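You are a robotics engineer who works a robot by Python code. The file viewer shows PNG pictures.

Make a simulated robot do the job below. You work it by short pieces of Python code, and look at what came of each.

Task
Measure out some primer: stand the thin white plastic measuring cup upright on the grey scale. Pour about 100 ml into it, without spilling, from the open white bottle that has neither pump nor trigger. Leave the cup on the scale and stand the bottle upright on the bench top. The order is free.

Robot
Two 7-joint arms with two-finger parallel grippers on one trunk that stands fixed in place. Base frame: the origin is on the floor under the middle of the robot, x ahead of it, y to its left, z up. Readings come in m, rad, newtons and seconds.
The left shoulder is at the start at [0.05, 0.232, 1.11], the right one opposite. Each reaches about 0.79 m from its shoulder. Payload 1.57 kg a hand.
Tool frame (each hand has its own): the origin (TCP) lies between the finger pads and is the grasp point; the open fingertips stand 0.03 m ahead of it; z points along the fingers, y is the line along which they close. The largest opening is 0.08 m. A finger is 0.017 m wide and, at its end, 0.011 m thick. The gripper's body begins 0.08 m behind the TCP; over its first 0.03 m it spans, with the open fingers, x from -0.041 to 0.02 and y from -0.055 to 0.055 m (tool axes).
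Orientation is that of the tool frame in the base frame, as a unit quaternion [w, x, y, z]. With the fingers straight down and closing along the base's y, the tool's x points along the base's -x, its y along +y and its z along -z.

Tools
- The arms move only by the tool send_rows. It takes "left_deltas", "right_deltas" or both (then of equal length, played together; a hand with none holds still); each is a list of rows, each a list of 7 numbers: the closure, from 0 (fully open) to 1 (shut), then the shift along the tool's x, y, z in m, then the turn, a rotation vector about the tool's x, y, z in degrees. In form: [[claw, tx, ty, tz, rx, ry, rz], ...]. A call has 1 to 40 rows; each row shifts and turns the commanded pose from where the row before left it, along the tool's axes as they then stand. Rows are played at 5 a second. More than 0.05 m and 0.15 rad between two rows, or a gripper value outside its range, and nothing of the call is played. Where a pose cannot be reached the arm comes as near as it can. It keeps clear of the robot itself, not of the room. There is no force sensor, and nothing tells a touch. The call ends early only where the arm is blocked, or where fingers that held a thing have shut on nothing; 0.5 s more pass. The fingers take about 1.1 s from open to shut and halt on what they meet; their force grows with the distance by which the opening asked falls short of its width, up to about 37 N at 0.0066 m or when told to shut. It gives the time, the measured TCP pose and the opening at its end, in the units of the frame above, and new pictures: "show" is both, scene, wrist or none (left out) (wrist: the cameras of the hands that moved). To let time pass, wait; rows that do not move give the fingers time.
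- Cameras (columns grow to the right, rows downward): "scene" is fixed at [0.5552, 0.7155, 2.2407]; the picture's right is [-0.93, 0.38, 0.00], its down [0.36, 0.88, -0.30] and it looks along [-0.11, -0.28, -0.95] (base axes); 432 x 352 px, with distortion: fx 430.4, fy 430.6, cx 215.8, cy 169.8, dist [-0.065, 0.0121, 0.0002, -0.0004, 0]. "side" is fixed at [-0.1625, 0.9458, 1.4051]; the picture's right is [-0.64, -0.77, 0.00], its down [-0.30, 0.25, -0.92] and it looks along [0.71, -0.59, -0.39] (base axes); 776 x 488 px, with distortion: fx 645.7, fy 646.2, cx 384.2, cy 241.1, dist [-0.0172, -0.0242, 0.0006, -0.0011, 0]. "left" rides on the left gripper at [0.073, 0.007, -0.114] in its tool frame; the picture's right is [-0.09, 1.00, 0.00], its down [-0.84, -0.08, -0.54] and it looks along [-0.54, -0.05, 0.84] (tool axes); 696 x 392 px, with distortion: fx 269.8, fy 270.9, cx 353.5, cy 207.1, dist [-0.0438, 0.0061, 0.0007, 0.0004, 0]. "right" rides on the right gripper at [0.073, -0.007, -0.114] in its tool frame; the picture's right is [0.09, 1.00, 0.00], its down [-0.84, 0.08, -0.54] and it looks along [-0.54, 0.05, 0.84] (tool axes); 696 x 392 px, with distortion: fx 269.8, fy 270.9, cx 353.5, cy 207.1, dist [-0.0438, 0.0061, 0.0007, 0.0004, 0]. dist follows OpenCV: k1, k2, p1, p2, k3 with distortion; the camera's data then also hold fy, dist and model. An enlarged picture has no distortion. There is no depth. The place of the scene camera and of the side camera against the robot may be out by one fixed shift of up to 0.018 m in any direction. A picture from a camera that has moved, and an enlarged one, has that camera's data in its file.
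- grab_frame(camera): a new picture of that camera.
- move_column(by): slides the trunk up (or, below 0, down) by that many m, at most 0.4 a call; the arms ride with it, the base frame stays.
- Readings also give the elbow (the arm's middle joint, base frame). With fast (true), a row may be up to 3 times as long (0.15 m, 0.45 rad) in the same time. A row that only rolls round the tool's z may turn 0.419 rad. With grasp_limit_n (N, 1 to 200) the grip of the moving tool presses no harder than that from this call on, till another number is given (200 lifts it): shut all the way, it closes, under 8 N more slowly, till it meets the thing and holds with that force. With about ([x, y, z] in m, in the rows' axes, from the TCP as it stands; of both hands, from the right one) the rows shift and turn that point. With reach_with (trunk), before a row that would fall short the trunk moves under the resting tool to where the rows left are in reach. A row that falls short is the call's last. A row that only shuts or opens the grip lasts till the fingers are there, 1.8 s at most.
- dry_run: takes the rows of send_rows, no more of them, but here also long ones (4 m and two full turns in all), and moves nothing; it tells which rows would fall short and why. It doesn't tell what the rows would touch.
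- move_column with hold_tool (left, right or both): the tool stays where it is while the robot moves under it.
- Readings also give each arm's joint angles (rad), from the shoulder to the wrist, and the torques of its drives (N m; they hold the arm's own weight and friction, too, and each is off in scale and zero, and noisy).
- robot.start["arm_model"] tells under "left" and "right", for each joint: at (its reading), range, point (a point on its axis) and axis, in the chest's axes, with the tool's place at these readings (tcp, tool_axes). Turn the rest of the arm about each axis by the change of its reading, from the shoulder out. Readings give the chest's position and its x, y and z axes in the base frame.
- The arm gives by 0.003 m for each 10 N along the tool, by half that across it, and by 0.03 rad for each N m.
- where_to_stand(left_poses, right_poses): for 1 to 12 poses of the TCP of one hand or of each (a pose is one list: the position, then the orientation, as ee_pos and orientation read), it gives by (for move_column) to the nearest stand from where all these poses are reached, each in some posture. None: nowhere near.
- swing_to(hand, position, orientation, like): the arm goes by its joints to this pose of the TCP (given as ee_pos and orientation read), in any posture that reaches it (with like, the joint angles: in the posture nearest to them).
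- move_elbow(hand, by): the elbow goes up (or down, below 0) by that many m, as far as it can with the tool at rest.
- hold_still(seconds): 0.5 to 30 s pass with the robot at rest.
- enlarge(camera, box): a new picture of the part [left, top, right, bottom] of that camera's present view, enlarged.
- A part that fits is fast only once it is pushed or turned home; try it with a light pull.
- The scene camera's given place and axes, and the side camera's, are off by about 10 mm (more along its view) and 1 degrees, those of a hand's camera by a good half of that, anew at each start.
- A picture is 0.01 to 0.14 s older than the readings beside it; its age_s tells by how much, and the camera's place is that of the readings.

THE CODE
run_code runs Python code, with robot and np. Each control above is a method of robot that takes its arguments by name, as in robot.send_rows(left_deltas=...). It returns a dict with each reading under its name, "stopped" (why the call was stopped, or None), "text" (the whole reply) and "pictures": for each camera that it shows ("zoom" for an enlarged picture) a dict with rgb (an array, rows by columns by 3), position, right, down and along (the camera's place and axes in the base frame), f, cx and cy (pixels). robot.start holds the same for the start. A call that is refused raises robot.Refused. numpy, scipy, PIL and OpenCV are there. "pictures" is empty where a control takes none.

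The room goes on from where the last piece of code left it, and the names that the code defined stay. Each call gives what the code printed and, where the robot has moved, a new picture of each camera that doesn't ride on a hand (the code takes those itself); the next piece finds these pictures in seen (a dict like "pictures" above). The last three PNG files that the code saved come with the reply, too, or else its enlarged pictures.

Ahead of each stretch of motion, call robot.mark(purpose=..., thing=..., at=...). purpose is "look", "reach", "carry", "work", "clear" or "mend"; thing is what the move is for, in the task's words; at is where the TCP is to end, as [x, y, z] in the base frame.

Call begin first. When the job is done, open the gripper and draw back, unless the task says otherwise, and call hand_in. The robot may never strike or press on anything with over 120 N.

Request:
begin()

```text
The code runs in /workdir/runs/start0.
clock: 0.0
left_ee_pos: [0.3313, 0.4074, 1.2696]
left_orientation: [0.0, 0.0, 1.0, 0.0]
left_finger_gap: 0.0799
left_joint angles: [-0.049, 2.478, 0.354, 1.225, 2.428, -2.011, 0.054]
left_joint torques: [5.84, 6.23, 3.15, -3.13, 0.03, 0.01, -0.01]
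left_elbow: [0.0783, 0.4083, 1.3456]
right_ee_pos: [0.3454, 0.0355, 1.2269]
right_orientation: [0.002, 0.0, 1.0, 0.001]
right_finger_gap: 0.0797
right_joint angles: [2.283, -0.021, -1.361, 1.093, -0.965, 2.011, -1.808]
right_joint torques: [9.59, 3.45, 3.95, -2.36, 0.03, 0.09, -0.06]
right_elbow: [0.2694, -0.2051, 1.301]
trunk travel left (down, up): [-0.278, 0.164]
chest position: [0.0003, -0.0006, 1.1096]
chest axes: [[1.0, 0.0, 0.0], [0.0, 1.0, 0.0], [0.0, 0.0, 1.0]]
at 0 s; pictures: scene, side
```

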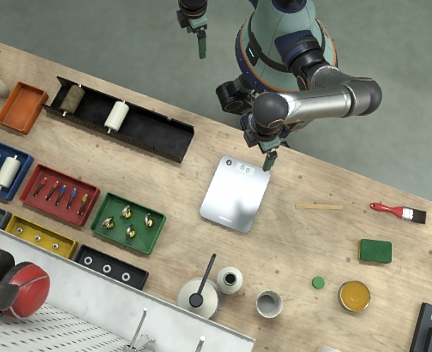

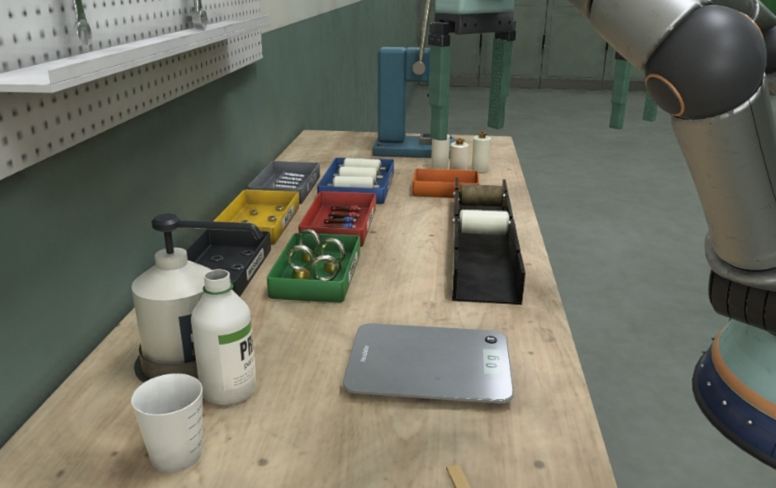

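```python
print(robot.start.keys())
print(robot.start['text'])
print(robot.start['arm_model'])
for k,v in robot.start['pictures'].items():
    print(k,{a:b for a,b in v.items() if a!='rgb'})
from PIL import Image
r1=robot.enlarge(camera='side',box=[100,200,300,488])
r2=robot.enlarge(camera='scene',box=[170,240,300,340])
r3=robot.enlarge(camera='side',box=[330,300,530,420])
for i,r in enumerate([r1,r2,r3]):
    p=r['pictures']['zoom'];print({a:b for a,b in p.items() if a!='rgb'},p['rgb'].shape)
    Image.fromarray(p['rgb']).save(f'z{i}.png')
```

```text
dict_keys(['stopped', 'text', 'clock', 'left_ee_pos', 'left_orientation', 'left_finger_gap', 'left_joint angles', 'left_joint torques', 'left_elbow', 'right_ee_pos', 'right_orientation', 'right_finger_gap', 'right_joint angles', 'right_joint torques', 'right_elbow', 'trunk travel left (down, up)', 'chest position', 'chest axes', 'pictures', 'arm_model'])
clock: 0.0
left_ee_pos: [0.3313, 0.4074, 1.2696]
left_orientation: [0.0, 0.0, 1.0, 0.0]
left_finger_gap: 0.0799
left_joint angles: [-0.049, 2.478, 0.354, 1.225, 2.428, -2.011, 0.054]
left_joint torques: [5.84, 6.23, 3.15, -3.13, 0.03, 0.01, -0.01]
left_elbow: [0.0783, 0.4083, 1.3456]
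right_ee_pos: [0.3454, 0.0355, 1.2269]
right_orientation: [0.002, 0.0, 1.0, 0.001]
right_finger_gap: 0.0797
right_joint angles: [2.283, -0.021, -1.361, 1.093, -0.965, 2.011, -1.808]
right_joint torques: [9.59, 3.45, 3.95, -2.36, 0.03, 0.09, -0.06]
right_elbow: [0.2694, -0.2051, 1.301]
trunk travel left (down, up): [-0.278, 0.164]
chest position: [0.0003, -0.0006, 1.1096]
chest axes: [[1.0, 0.0, 0.0], [0.0, 1.0, 0.0], [0.0, 0.0, 1.0]]
{'left': {'at': [-0.04817, 2.47872, 0.355, 1.22452, 2.42688, -2.0101, 0.05463], 'range': [[-1.15192, 2.96706], [-0.40143, 2.56563], [-2.56563, 2.56563], [0.03491, 2.51327], [-2.86234, 2.86234], [-2.00713, 2.00713], [-3.00197, 3.00197]], 'point': [[0.05, 0.1677, 0.0], [0.05, 0.2321, 0.0], [0.0534, 0.2865, 0.0696], [0.0801, 0.4078, 0.2352], [0.1568, 0.4168, 0.2877], [0.3319, 0.4073, 0.3702], [0.332, 0.4073, 0.3152]], 'axis': [[0.0, -1.0, 0.0], [0.9988, 0.0, -0.0482], [-0.038, -0.6153, -0.7873], [0.3194, 0.7391, -0.5931], [-0.9036, 0.0489, -0.4256], [-0.0541, -0.9985, 0.0], [-0.0004, 0.0001, 1.0]], 'slides': [False, False, False, False, False, False, False], 'tcp': [0.332, 0.4073, 0.1602], 'tool_axes': [[-1.0, -0.0006, -0.0004], [-0.0006, 1.0, -0.0001], [0.0004, -0.0001, -1.0]]}, 'right': {'at': [2.28307, -0.02164, -1.36188, 1.09327, -0.96587, 2.00992, -1.80851], 'range': [[-1.15192, 2.96706], [-0.40143, 2.56563], [-2.56563, 2.56563], [0.03491, 2.51327], [-2.86234, 2.86234], [-2.00713, 2.00713], [-3.00197, 3.00197]], 'point': [[0.05, -0.1677, 0.0], [0.05, -0.2321, 0.0], [0.1169, -0.2302, 0.0577], [0.2698, -0.2062, 0.1953], [0.3041, -0.1346, 0.2445], [0.3454, 0.0356, 0.3274], [0.3455, 0.0357, 0.2724]], 'axis': [[0.0, -1.0, 0.0], [0.6535, 0.0, -0.7569], [0.7567, 0.0216, 0.6534], [-0.6359, -0.2073, 0.7434], [0.2132, 0.8786, 0.4273], [-0.9717, 0.236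, -0.0005], [0.0011, 0.0022, -1.0]], 'slides': [False, False, False, False, False, False, False], 'tcp': [0.3456, 0.0361, 0.1174], 'tool_axes': [[-1.0, 0.0005, -0.0011], [0.0005, 1.0, 0.0022], [0.0011, 0.0022, -1.0]]}}
scene {'position': array([0.5552, 0.7155, 2.2407]), 'right': array([-0.9263,  0.3767,  0.    ]), 'down': array([ 0.3596,  0.8843, -0.2979]), 'along': array([-0.1122, -0.2759, -0.9546]), 'f': 430.4, 'cx': 215.8, 'cy': 169.8, 'fy': 430.6, 'dist': array([-0.065 ,  0.0121,  0.0002, -0.0004,  0.    ]), 'model': 'radial', 'age_s': 0.039}
right {'position': array([0.272 , 0.0296, 1.3409]), 'right': array([-0.0912,  0.9958,  0.0031]), 'down': array([0.8365, 0.0748, 0.5429]), 'along': array([ 0.5404,  0.0521, -0.8398]), 'f': 269.8, 'cx': 353.5, 'cy': 207.1, 'fy': 270.9, 'dist': array([-0.0438,  0.0061,  0.0007,  0.0004,  0.    ]), 'model': 'radial', 'age_s': 0.026}
left {'position': array([0.258 , 0.4131, 1.3842]), 'right': array([0.0934, 0.9956, 0.    ]), 'down': array([ 0.8367, -0.0785,  0.5419]), 'along': array([ 0.5396, -0.0507, -0.8405]), 'f': 269.8, 'cx': 353.5, 'cy': 207.1, 'fy': 270.9, 'dist': array([-0.0438,  0.0061,  0.0007,  0.0004,  0.    ]), 'model': 'radial', 'age_s': 0.037}
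side {'position': array([-0.1625,  0.9458,  1.4051]), 'right': array([-0.6355, -0.7721,  0.    ]), 'down': array([-0.2981,  0.2454, -0.9224]), 'along': array([ 0.7122, -0.5862, -0.3861]), 'f': 645.7, 'cx': 384.2, 'cy': 241.1, 'fy': 646.2, 'dist': array([-0.0172, -0.0242,  0.0006, -0.0011,  0.    ]), 'model': 'radial', 'age_s': 0.03}
{'position': array([-0.1625,  0.9458,  1.4051]), 'right': array([-0.6355, -0.7721,  0.    ]), 'down': array([-0.2981,  0.2454, -0.9224]), 'along': array([ 0.7122, -0.5862, -0.3861]), 'f': 1086.4, 'cx': 673.5, 'cy': 69.3, 'age_s': 0.03} (487, 776, 3)
{'position': array([0.5552, 0.7155, 2.2407]), 'right': array([-0.9263,  0.3767,  0.    ]), 'down': array([ 0.3596,  0.8843, -0.2979]), 'along': array([-0.1122, -0.2759, -0.9546]), 'f': 1413.8, 'cx': 151.8, 'cy': -223.7, 'age_s': 0.039} (349, 432, 3)
{'position': array([-0.1625,  0.9458,  1.4051]), 'right': array([-0.6355, -0.7721,  0.    ]), 'down': array([-0.2981,  0.2454, -0.9224]), 'along': array([ 0.7122, -0.5862, -0.3861]), 'f': 2498.9, 'cx': 209.6, 'cy': -216.9, 'age_s': 0.03} (487, 776, 3)
at 0 s; pictures: z0.png, z1.png, z2.png
```

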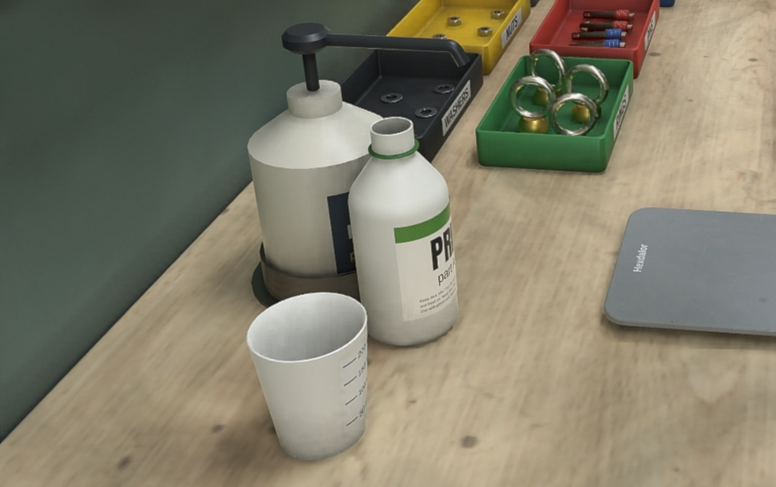

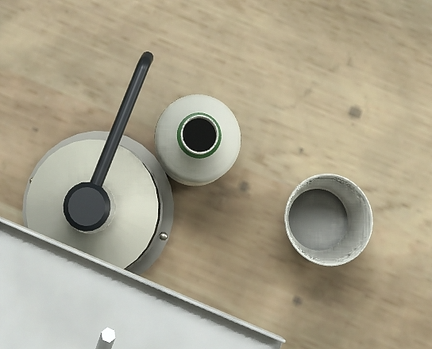

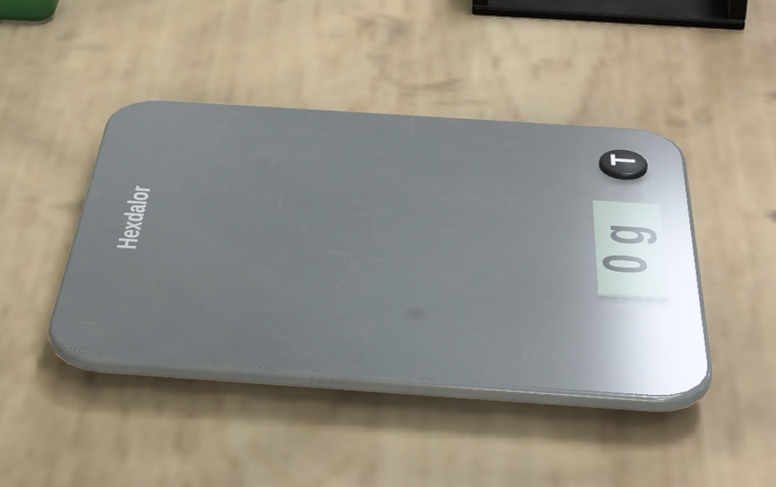

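```python
def save(p,name,scale=1):
    im=Image.fromarray(p['rgb'])
    if scale!=1: im=im.resize((int(im.width*scale),int(im.height*scale)),Image.LANCZOS)
    im.save(name)
L0=robot.grab_frame(camera='left')['pictures']['left']
R0=robot.grab_frame(camera='right')['pictures']['right']
S0=robot.grab_frame(camera='scene')['pictures']['scene']
save(L0,'a.png',2);save(R0,'b.png',2);save(S0,'c.png',3)
```

```text
at 0 s; pictures: a.png, b.png, c.png
```

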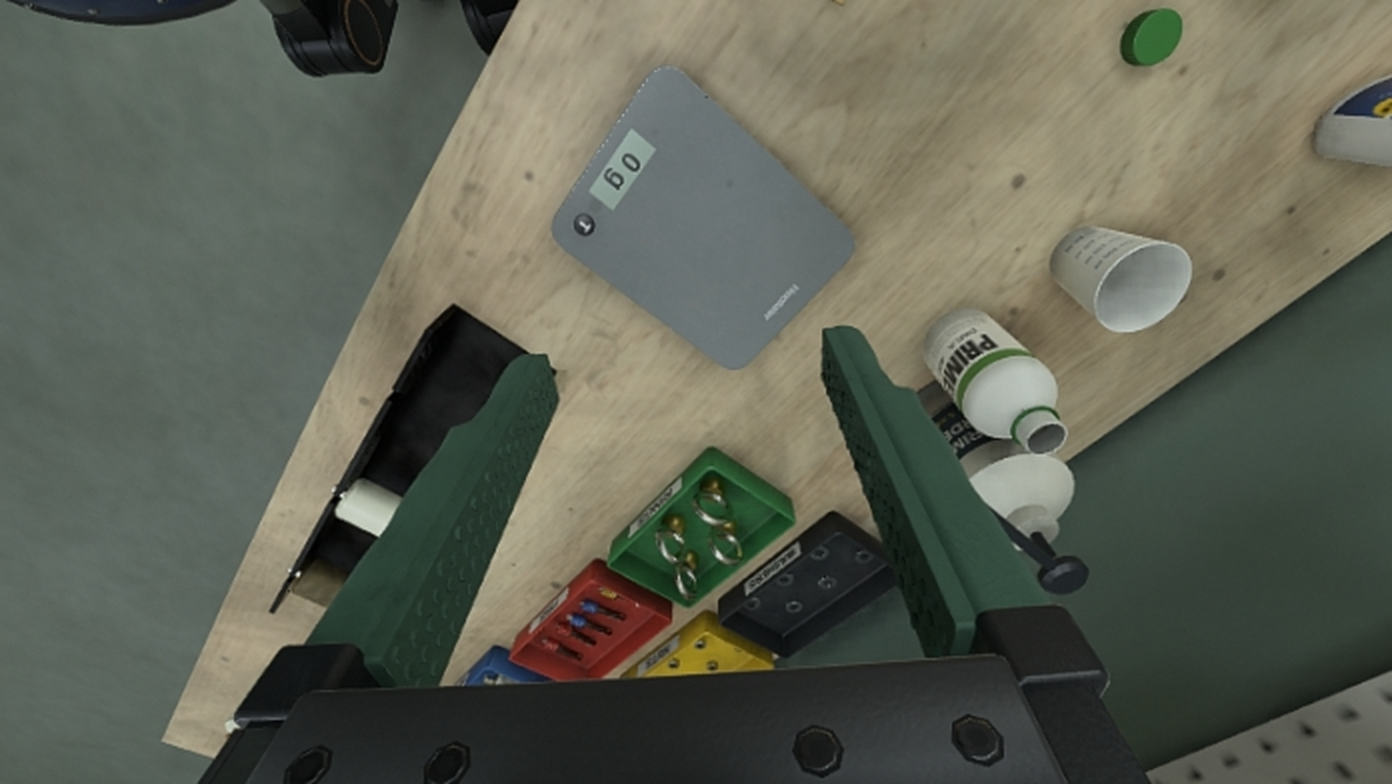

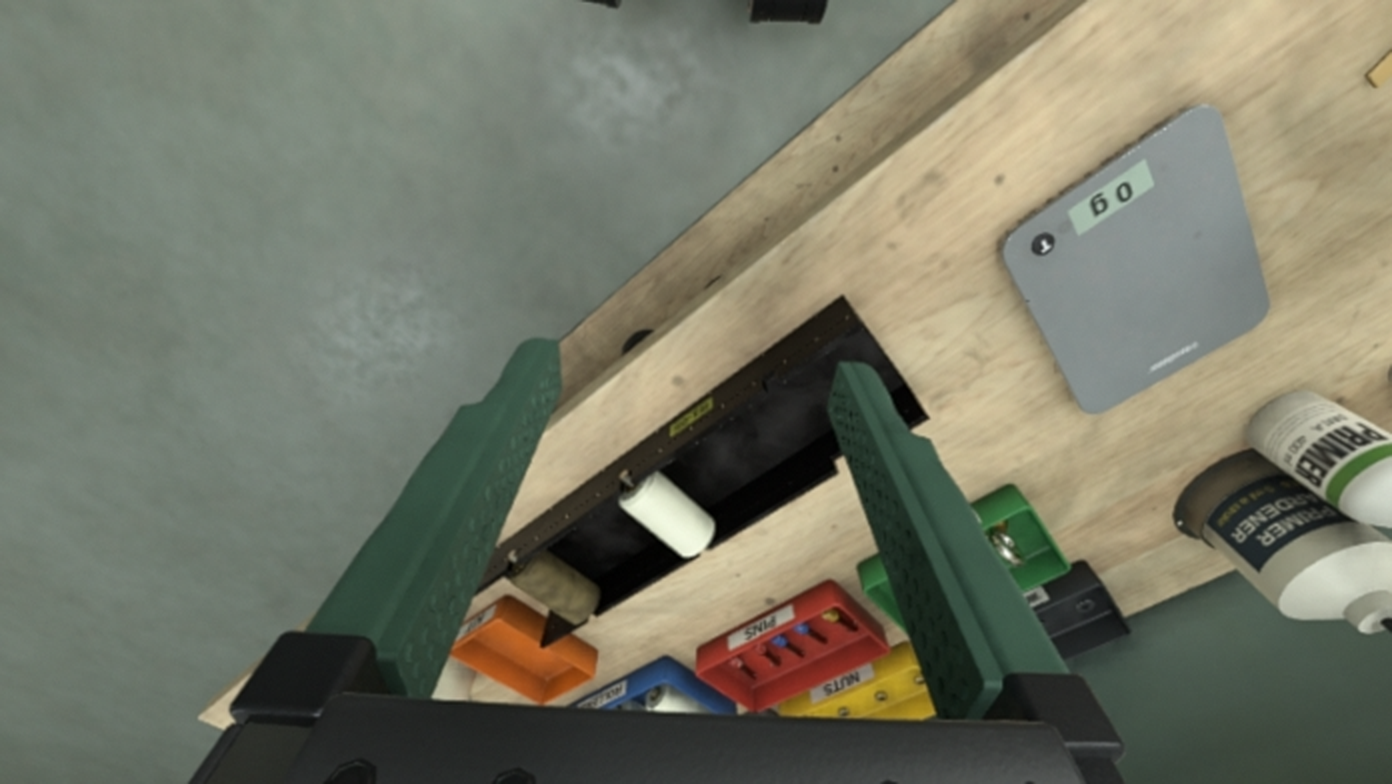

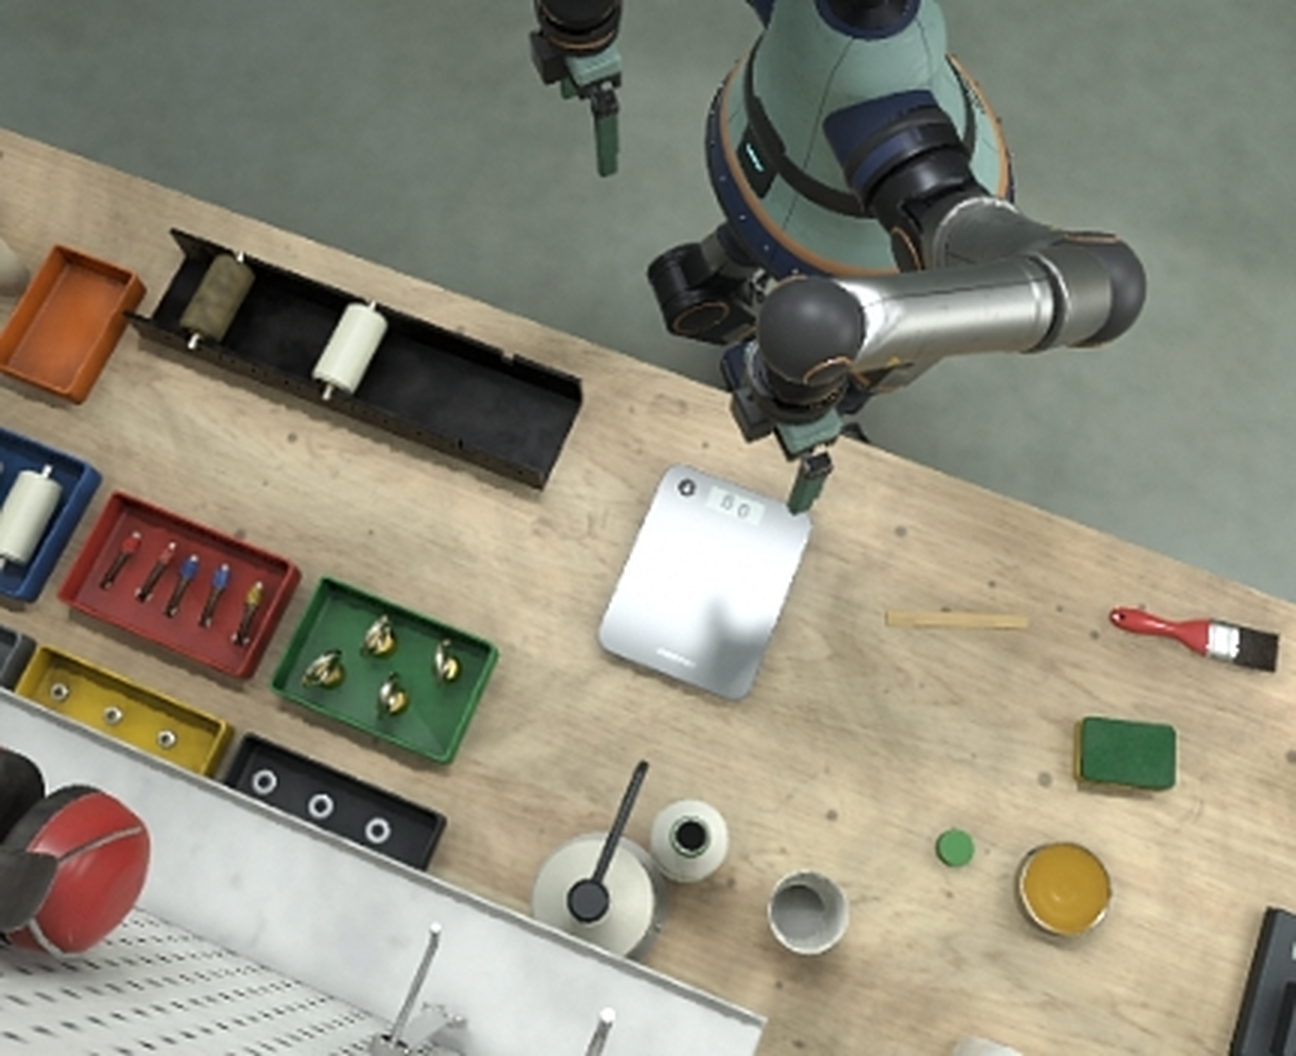

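```python
import cv2
from scipy.spatial.transform import Rotation as Rot
from scipy.optimize import least_squares
def Z(cam,box):
    return robot.enlarge(camera=cam,box=box)['pictures']['zoom']
def ray(p,uv):
    fy=p.get('fy',p['f'])
    if 'dist' in p:
        K=np.array([[p['f'],0,p['cx']],[0,fy,p['cy']],[0,0,1.]])
        x,y=cv2.undistortPoints(np.array([[uv]],float),K,np.array(p['dist']))[0,0]
    else:
        x,y=(uv[0]-p['cx'])/p['f'],(uv[1]-p['cy'])/fy
    d=x*np.array(p['right'])+y*np.array(p['down'])+np.array(p['along'])
    return np.array(p['position']),d/np.linalg.norm(d)
def proj(p,X):
    X=np.atleast_2d(X)-np.array(p['position'])
    x=X@p['right']/(X@p['along']);y=X@p['down']/(X@p['along'])
    if 'dist' in p:
        k1,k2,p1,p2,k3=p['dist'];r2=x*x+y*y
        c=1+k1*r2+k2*r2**2+k3*r2**3
        x,y=x*c+2*p1*x*y+p2*(r2+2*x*x),y*c+p1*(r2+2*y*y)+2*p2*x*y
    return np.stack([p['f']*x+p['cx'],p.get('fy',p['f'])*y+p['cy']],1)
def tri(obs):
    A=np.zeros((3,3));b=np.zeros(3);rs=[ray(p,uv) for p,uv in obs]
    for o,d in rs:
        M=np.eye(3)-np.outer(d,d);A+=M;b+=M@o
    X=np.linalg.solve(A,b)
    return X,[round(float(np.linalg.norm(np.cross(X-o,d))),4) for o,d in rs]
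def onz(p,uv,z):
    o,d=ray(p,uv);return o+d*(z-o[2])/d[2]
zl=Z('left',[440,100,660,250]); zs=Z('side',[120,260,290,480]); zr=Z('right',[560,180,696,320])
save(zl,'a.png',2);save(zs,'b.png',2);save(zr,'c.png',2)
for p in (zl,zs,zr):print({a:b for a,b in p.items() if a!='rgb'},p['rgb'].shape)
```

```text
{'position': array([0.258 , 0.4131, 1.3842]), 'right': array([0.0934, 0.9956, 0.    ]), 'down': array([ 0.8367, -0.0785,  0.5419]), 'along': array([ 0.5396, -0.0507, -0.8405]), 'f': 666.1, 'cx': -159.3, 'cy': 279.2, 'age_s': 0.037} (390, 696, 3)
{'position': array([-0.1625,  0.9458,  1.4051]), 'right': array([-0.6355, -0.7721,  0.    ]), 'down': array([-0.2981,  0.2454, -0.9224]), 'along': array([ 0.7122, -0.5862, -0.3861]), 'f': 1422.3, 'cx': 784.2, 'cy': -41.6, 'age_s': 0.03} (487, 776, 3)
{'position': array([0.272 , 0.0296, 1.3409]), 'right': array([-0.0912,  0.9958,  0.0031]), 'down': array([0.8365, 0.0748, 0.5429]), 'along': array([ 0.5404,  0.0521, -0.8398]), 'f': 707.7, 'cx': -355.0, 'cy': 76.0, 'age_s': 0.026} (390, 696, 3)
at 0 s; pictures: a.png, b.png, c.png
```

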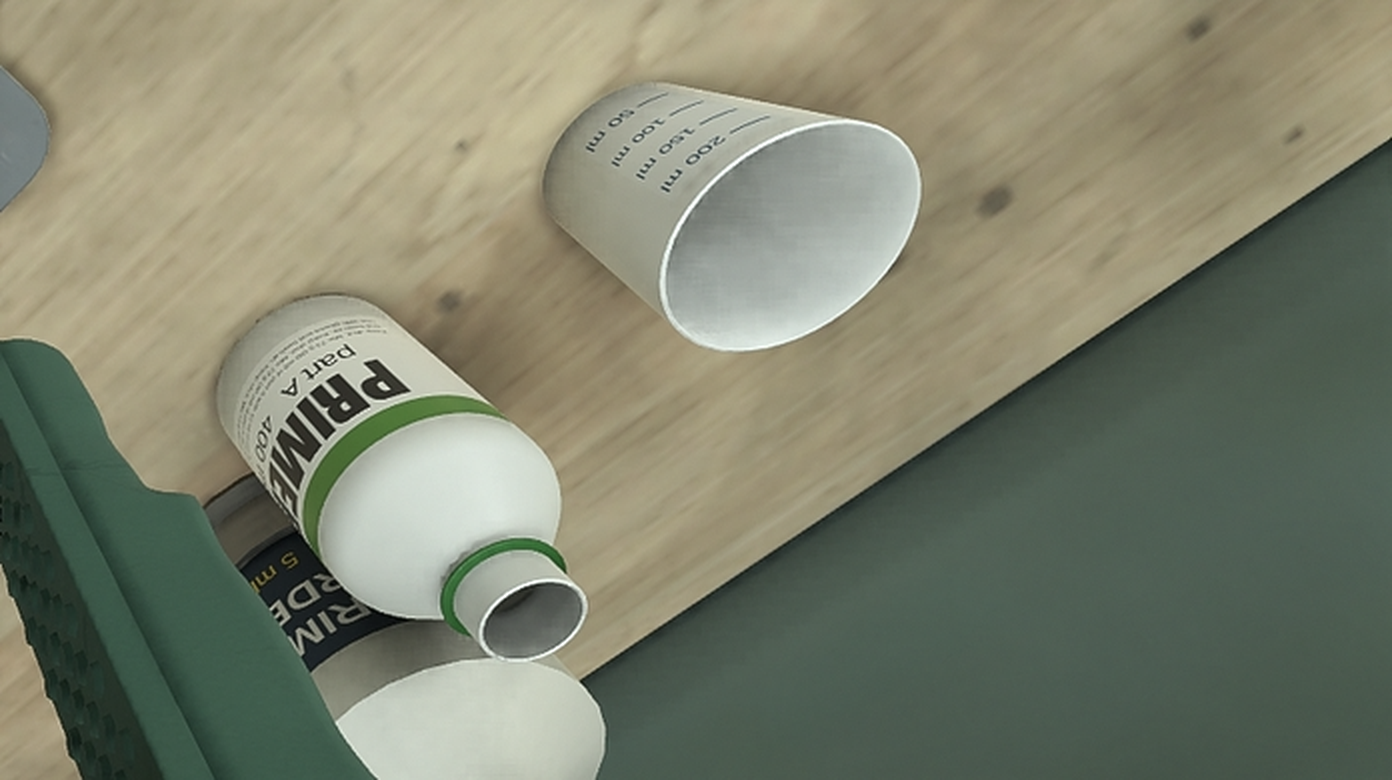

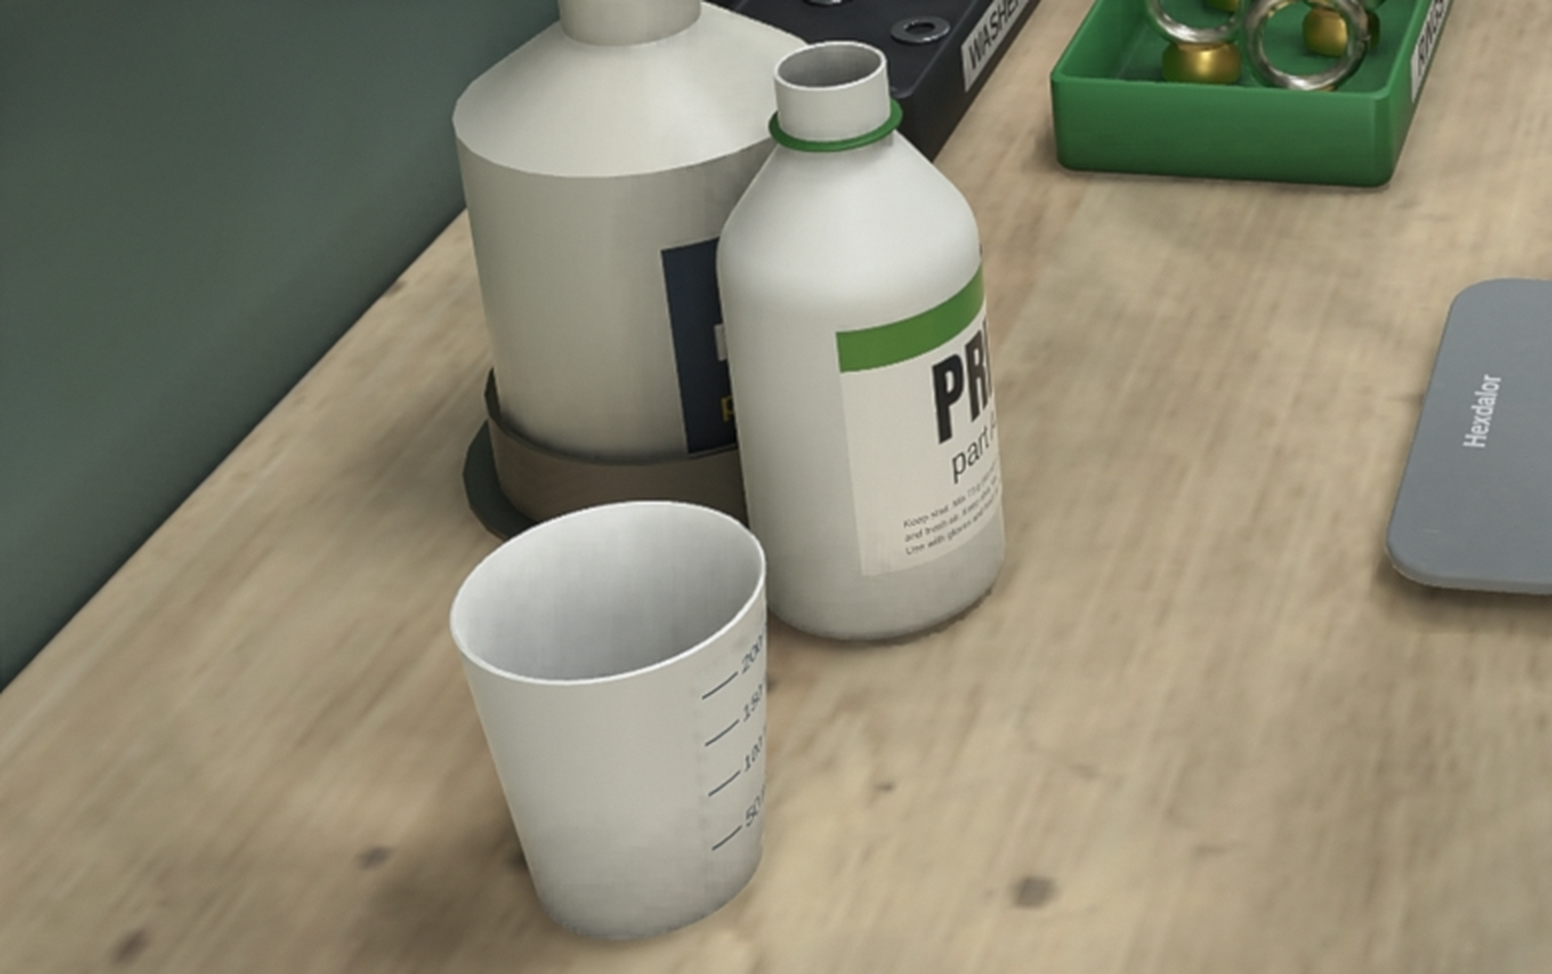

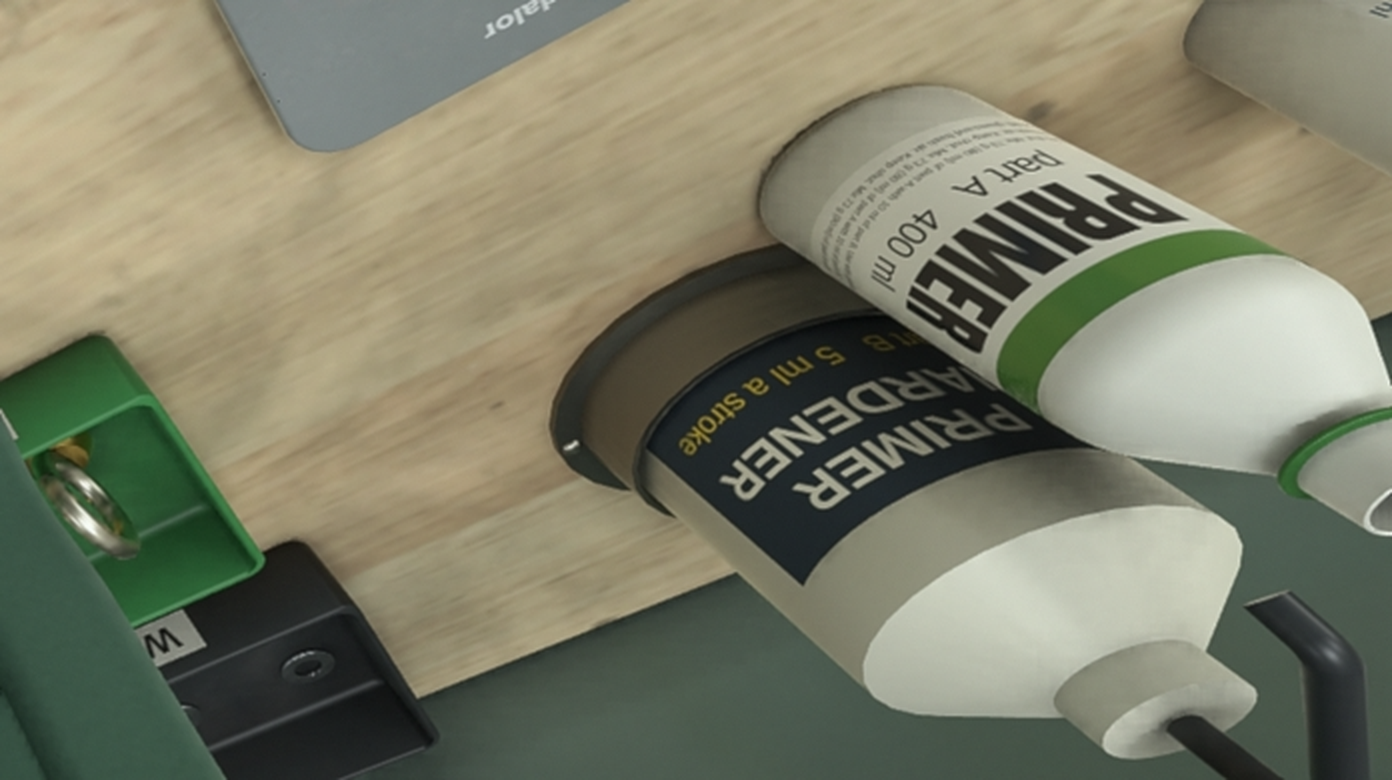

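```python
a=Z('right',[620,195,680,240]);b=Z('left',[460,155,520,200]);c=Z('side',[215,355,265,400])
Image.fromarray(a['rgb']).rotate(180-25,expand=True).resize((1600,1300),Image.LANCZOS).save('a.png')
Image.fromarray(b['rgb']).rotate(180-25,expand=True).resize((1600,1300),Image.LANCZOS).save('b.png')
save(c,'c.png',2)
```

```text
at 0 s; pictures: a.png, b.png, c.png
```

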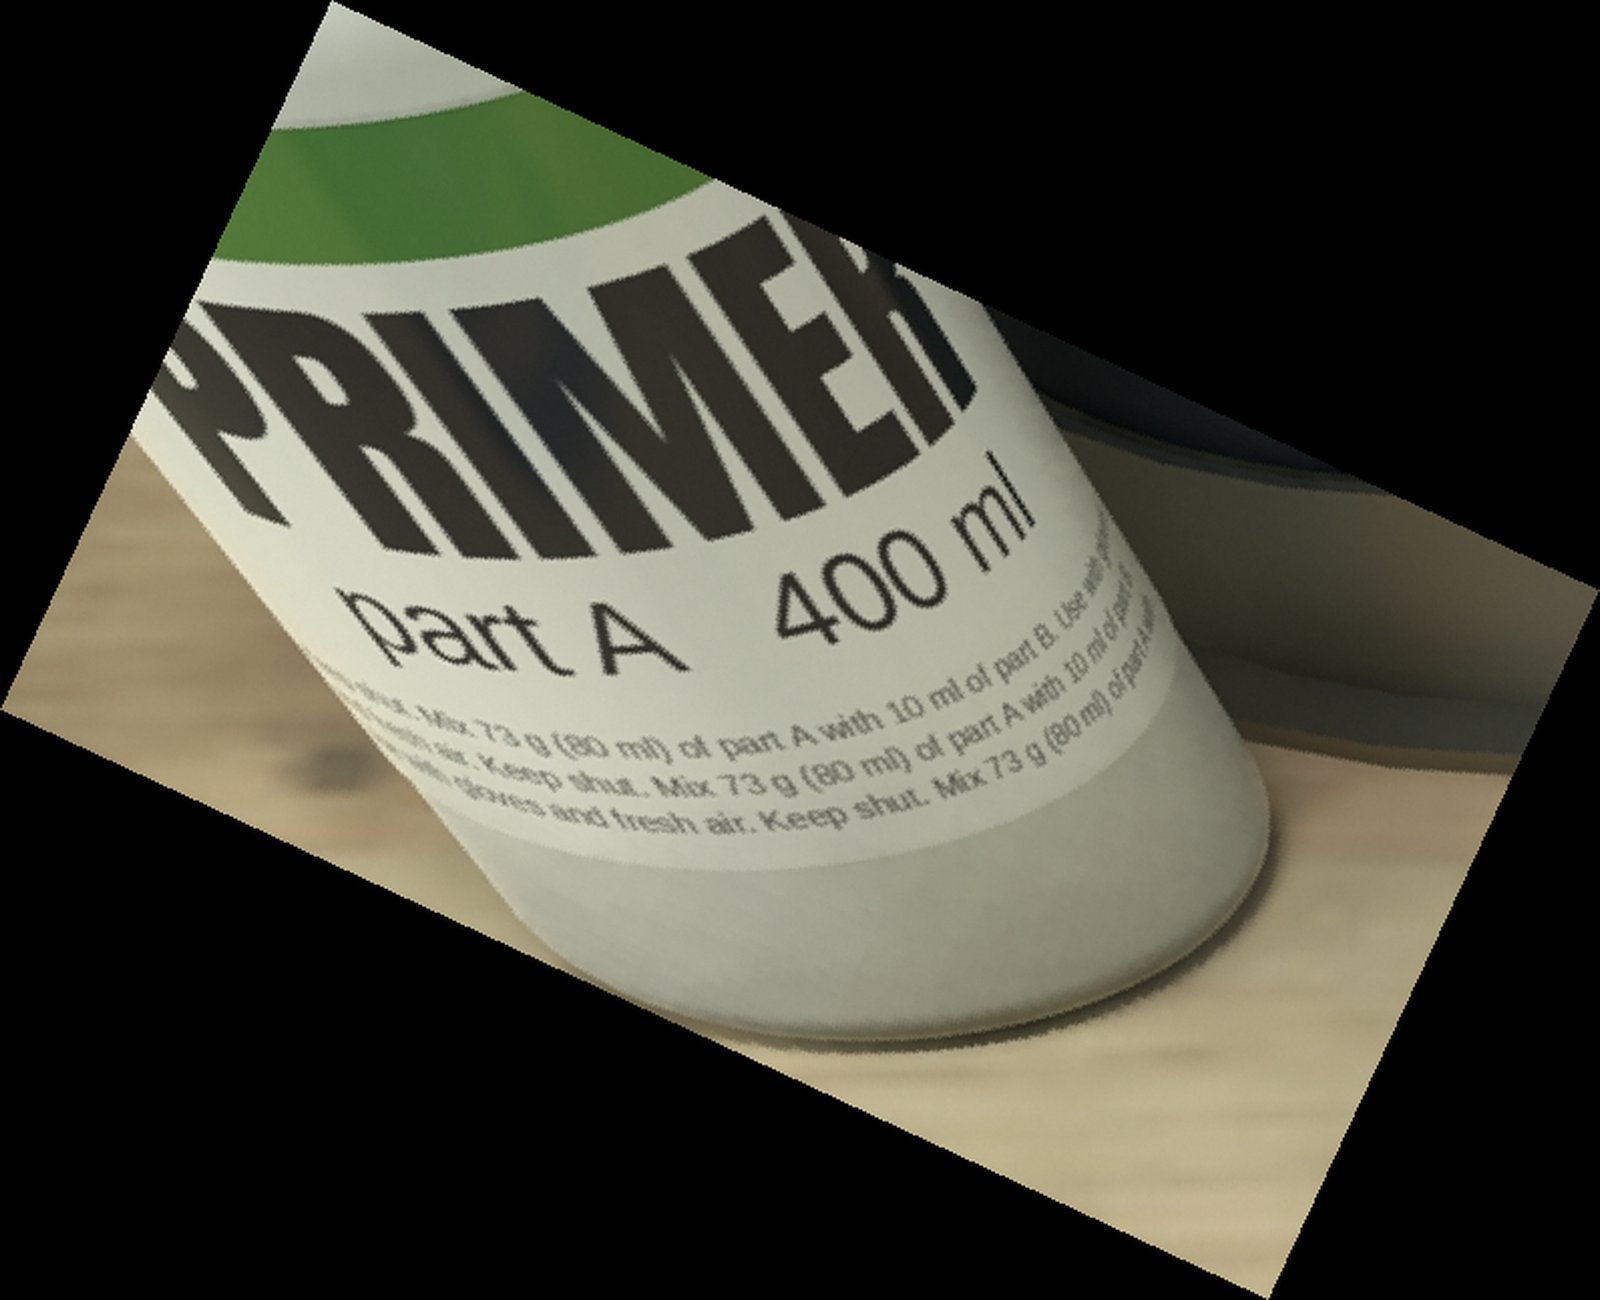

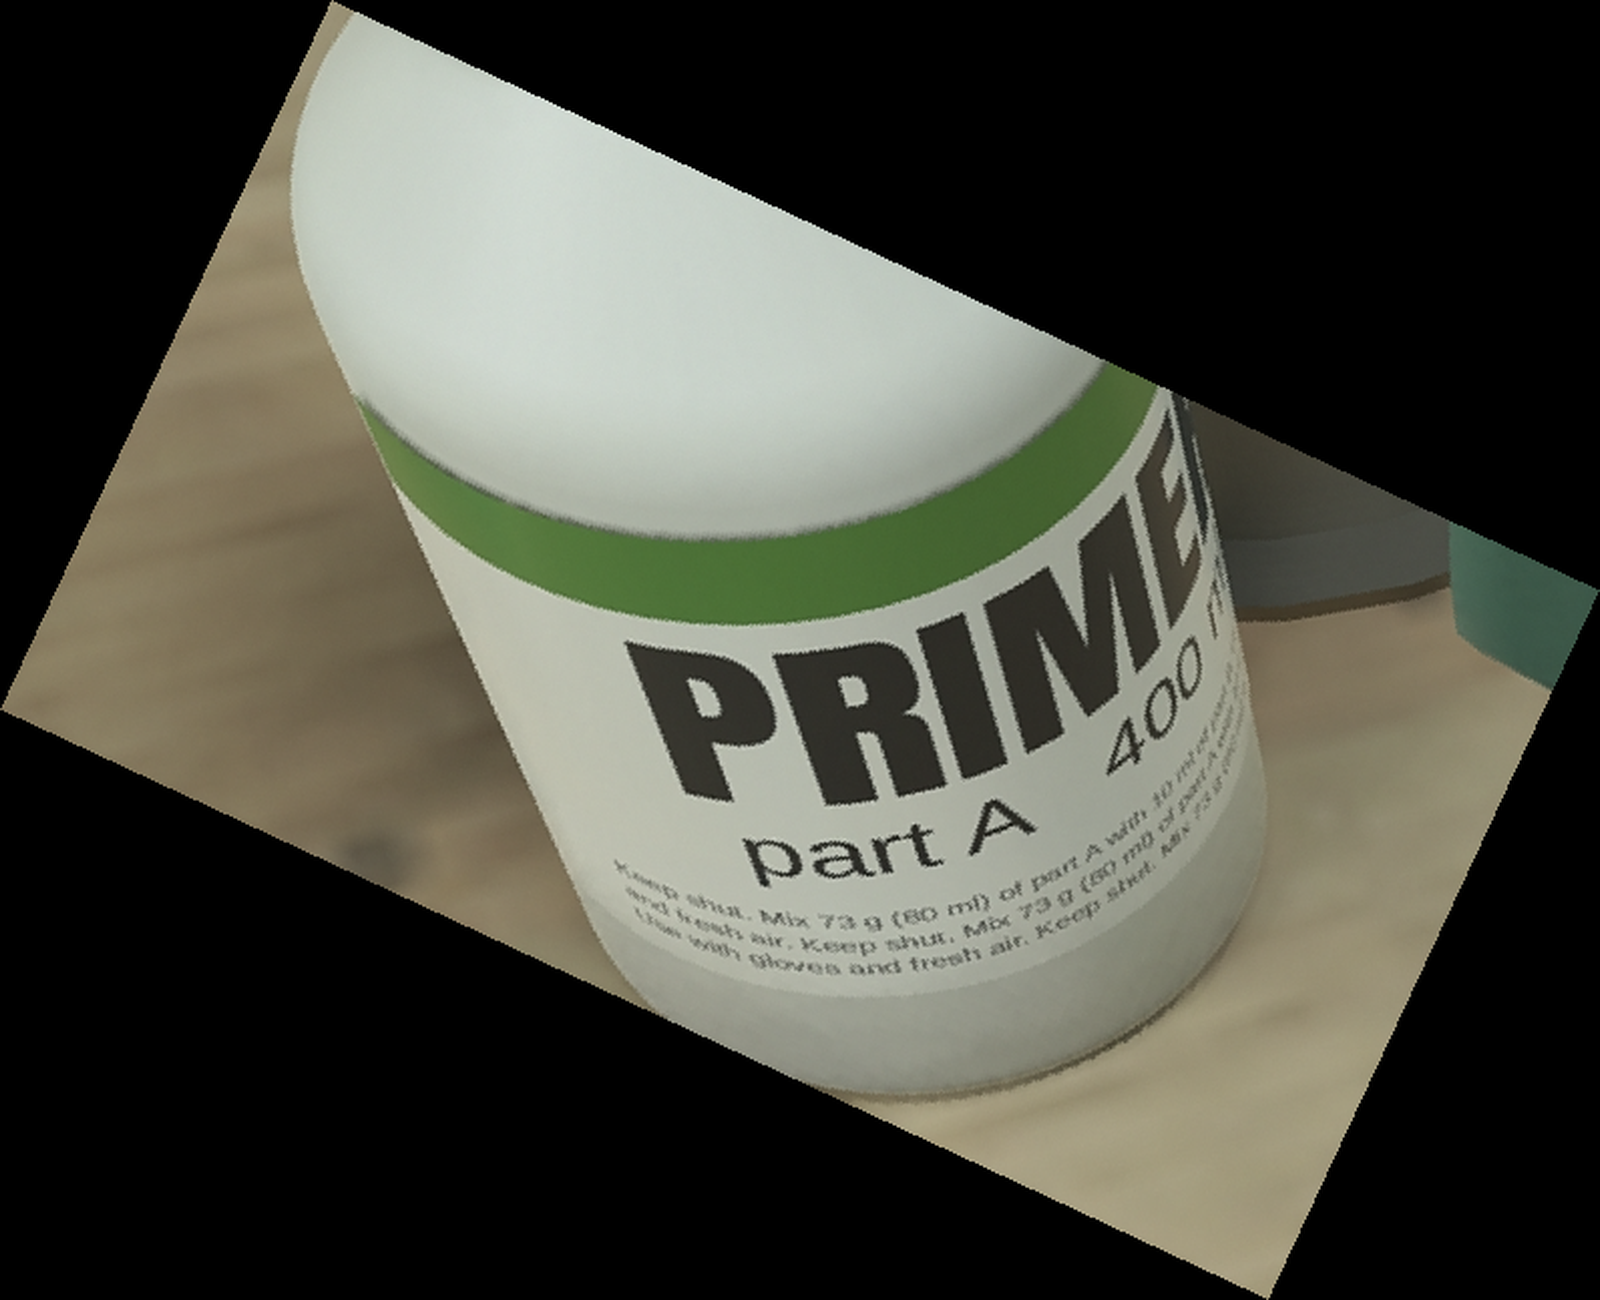

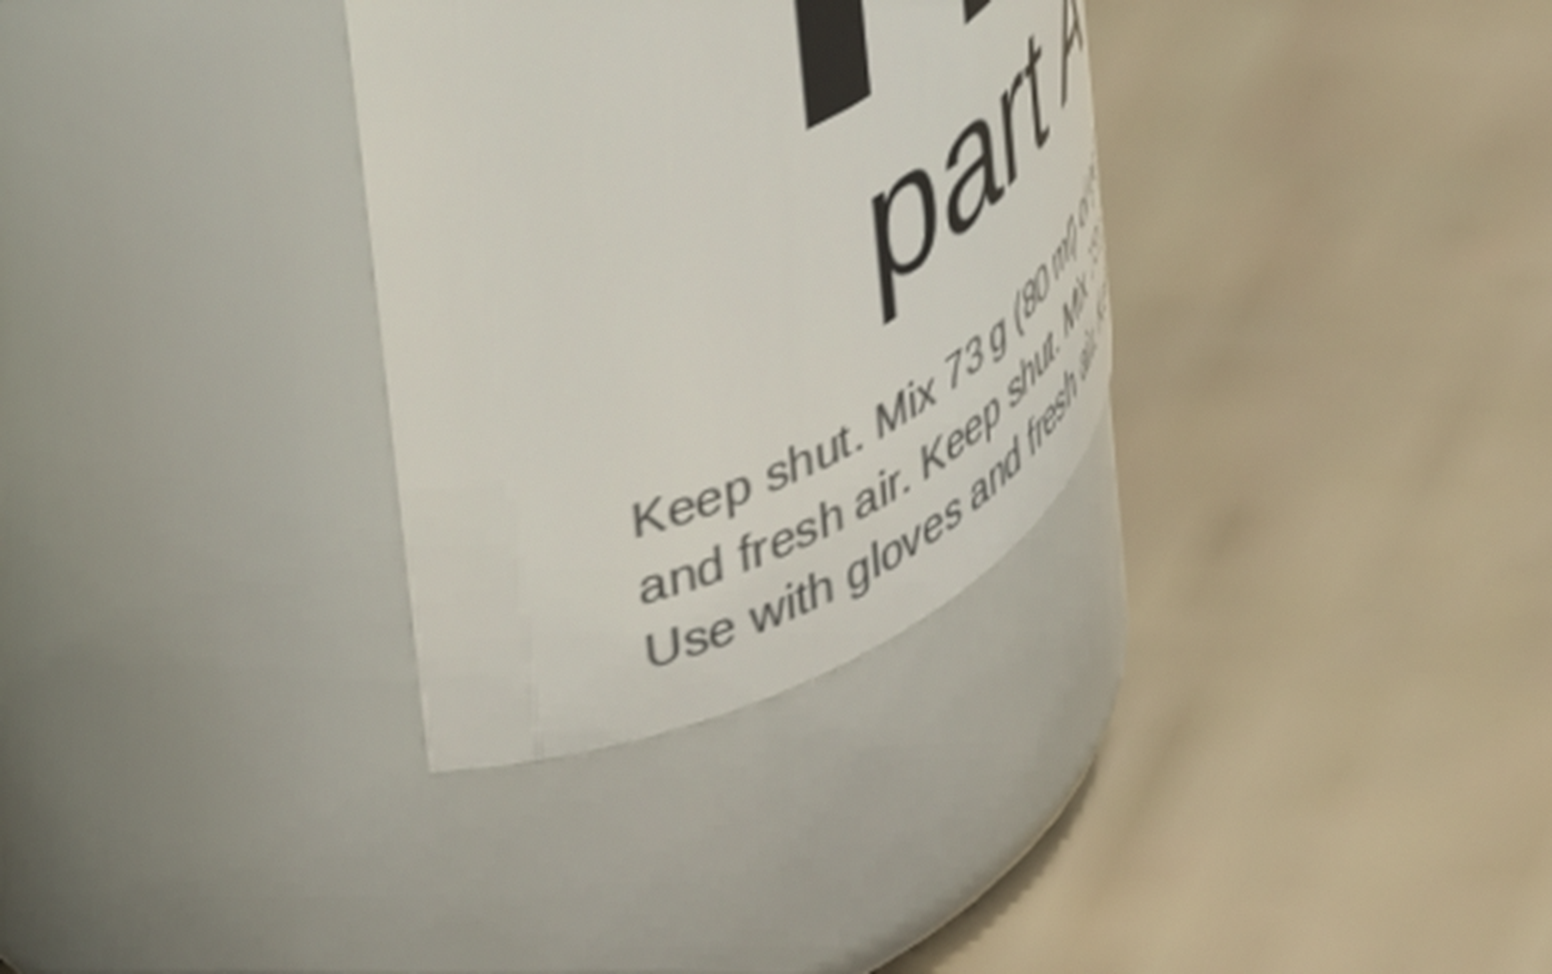

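```python
sl=Z('left',[240,20,540,200]); sr=Z('right',[470,40,696,220]); ss=Z('side',[250,280,560,488])
save(sl,'a.png',2);save(sr,'b.png',2);save(ss,'c.png',2)
```

```text
at 0 s; pictures: a.png, b.png, c.png
```

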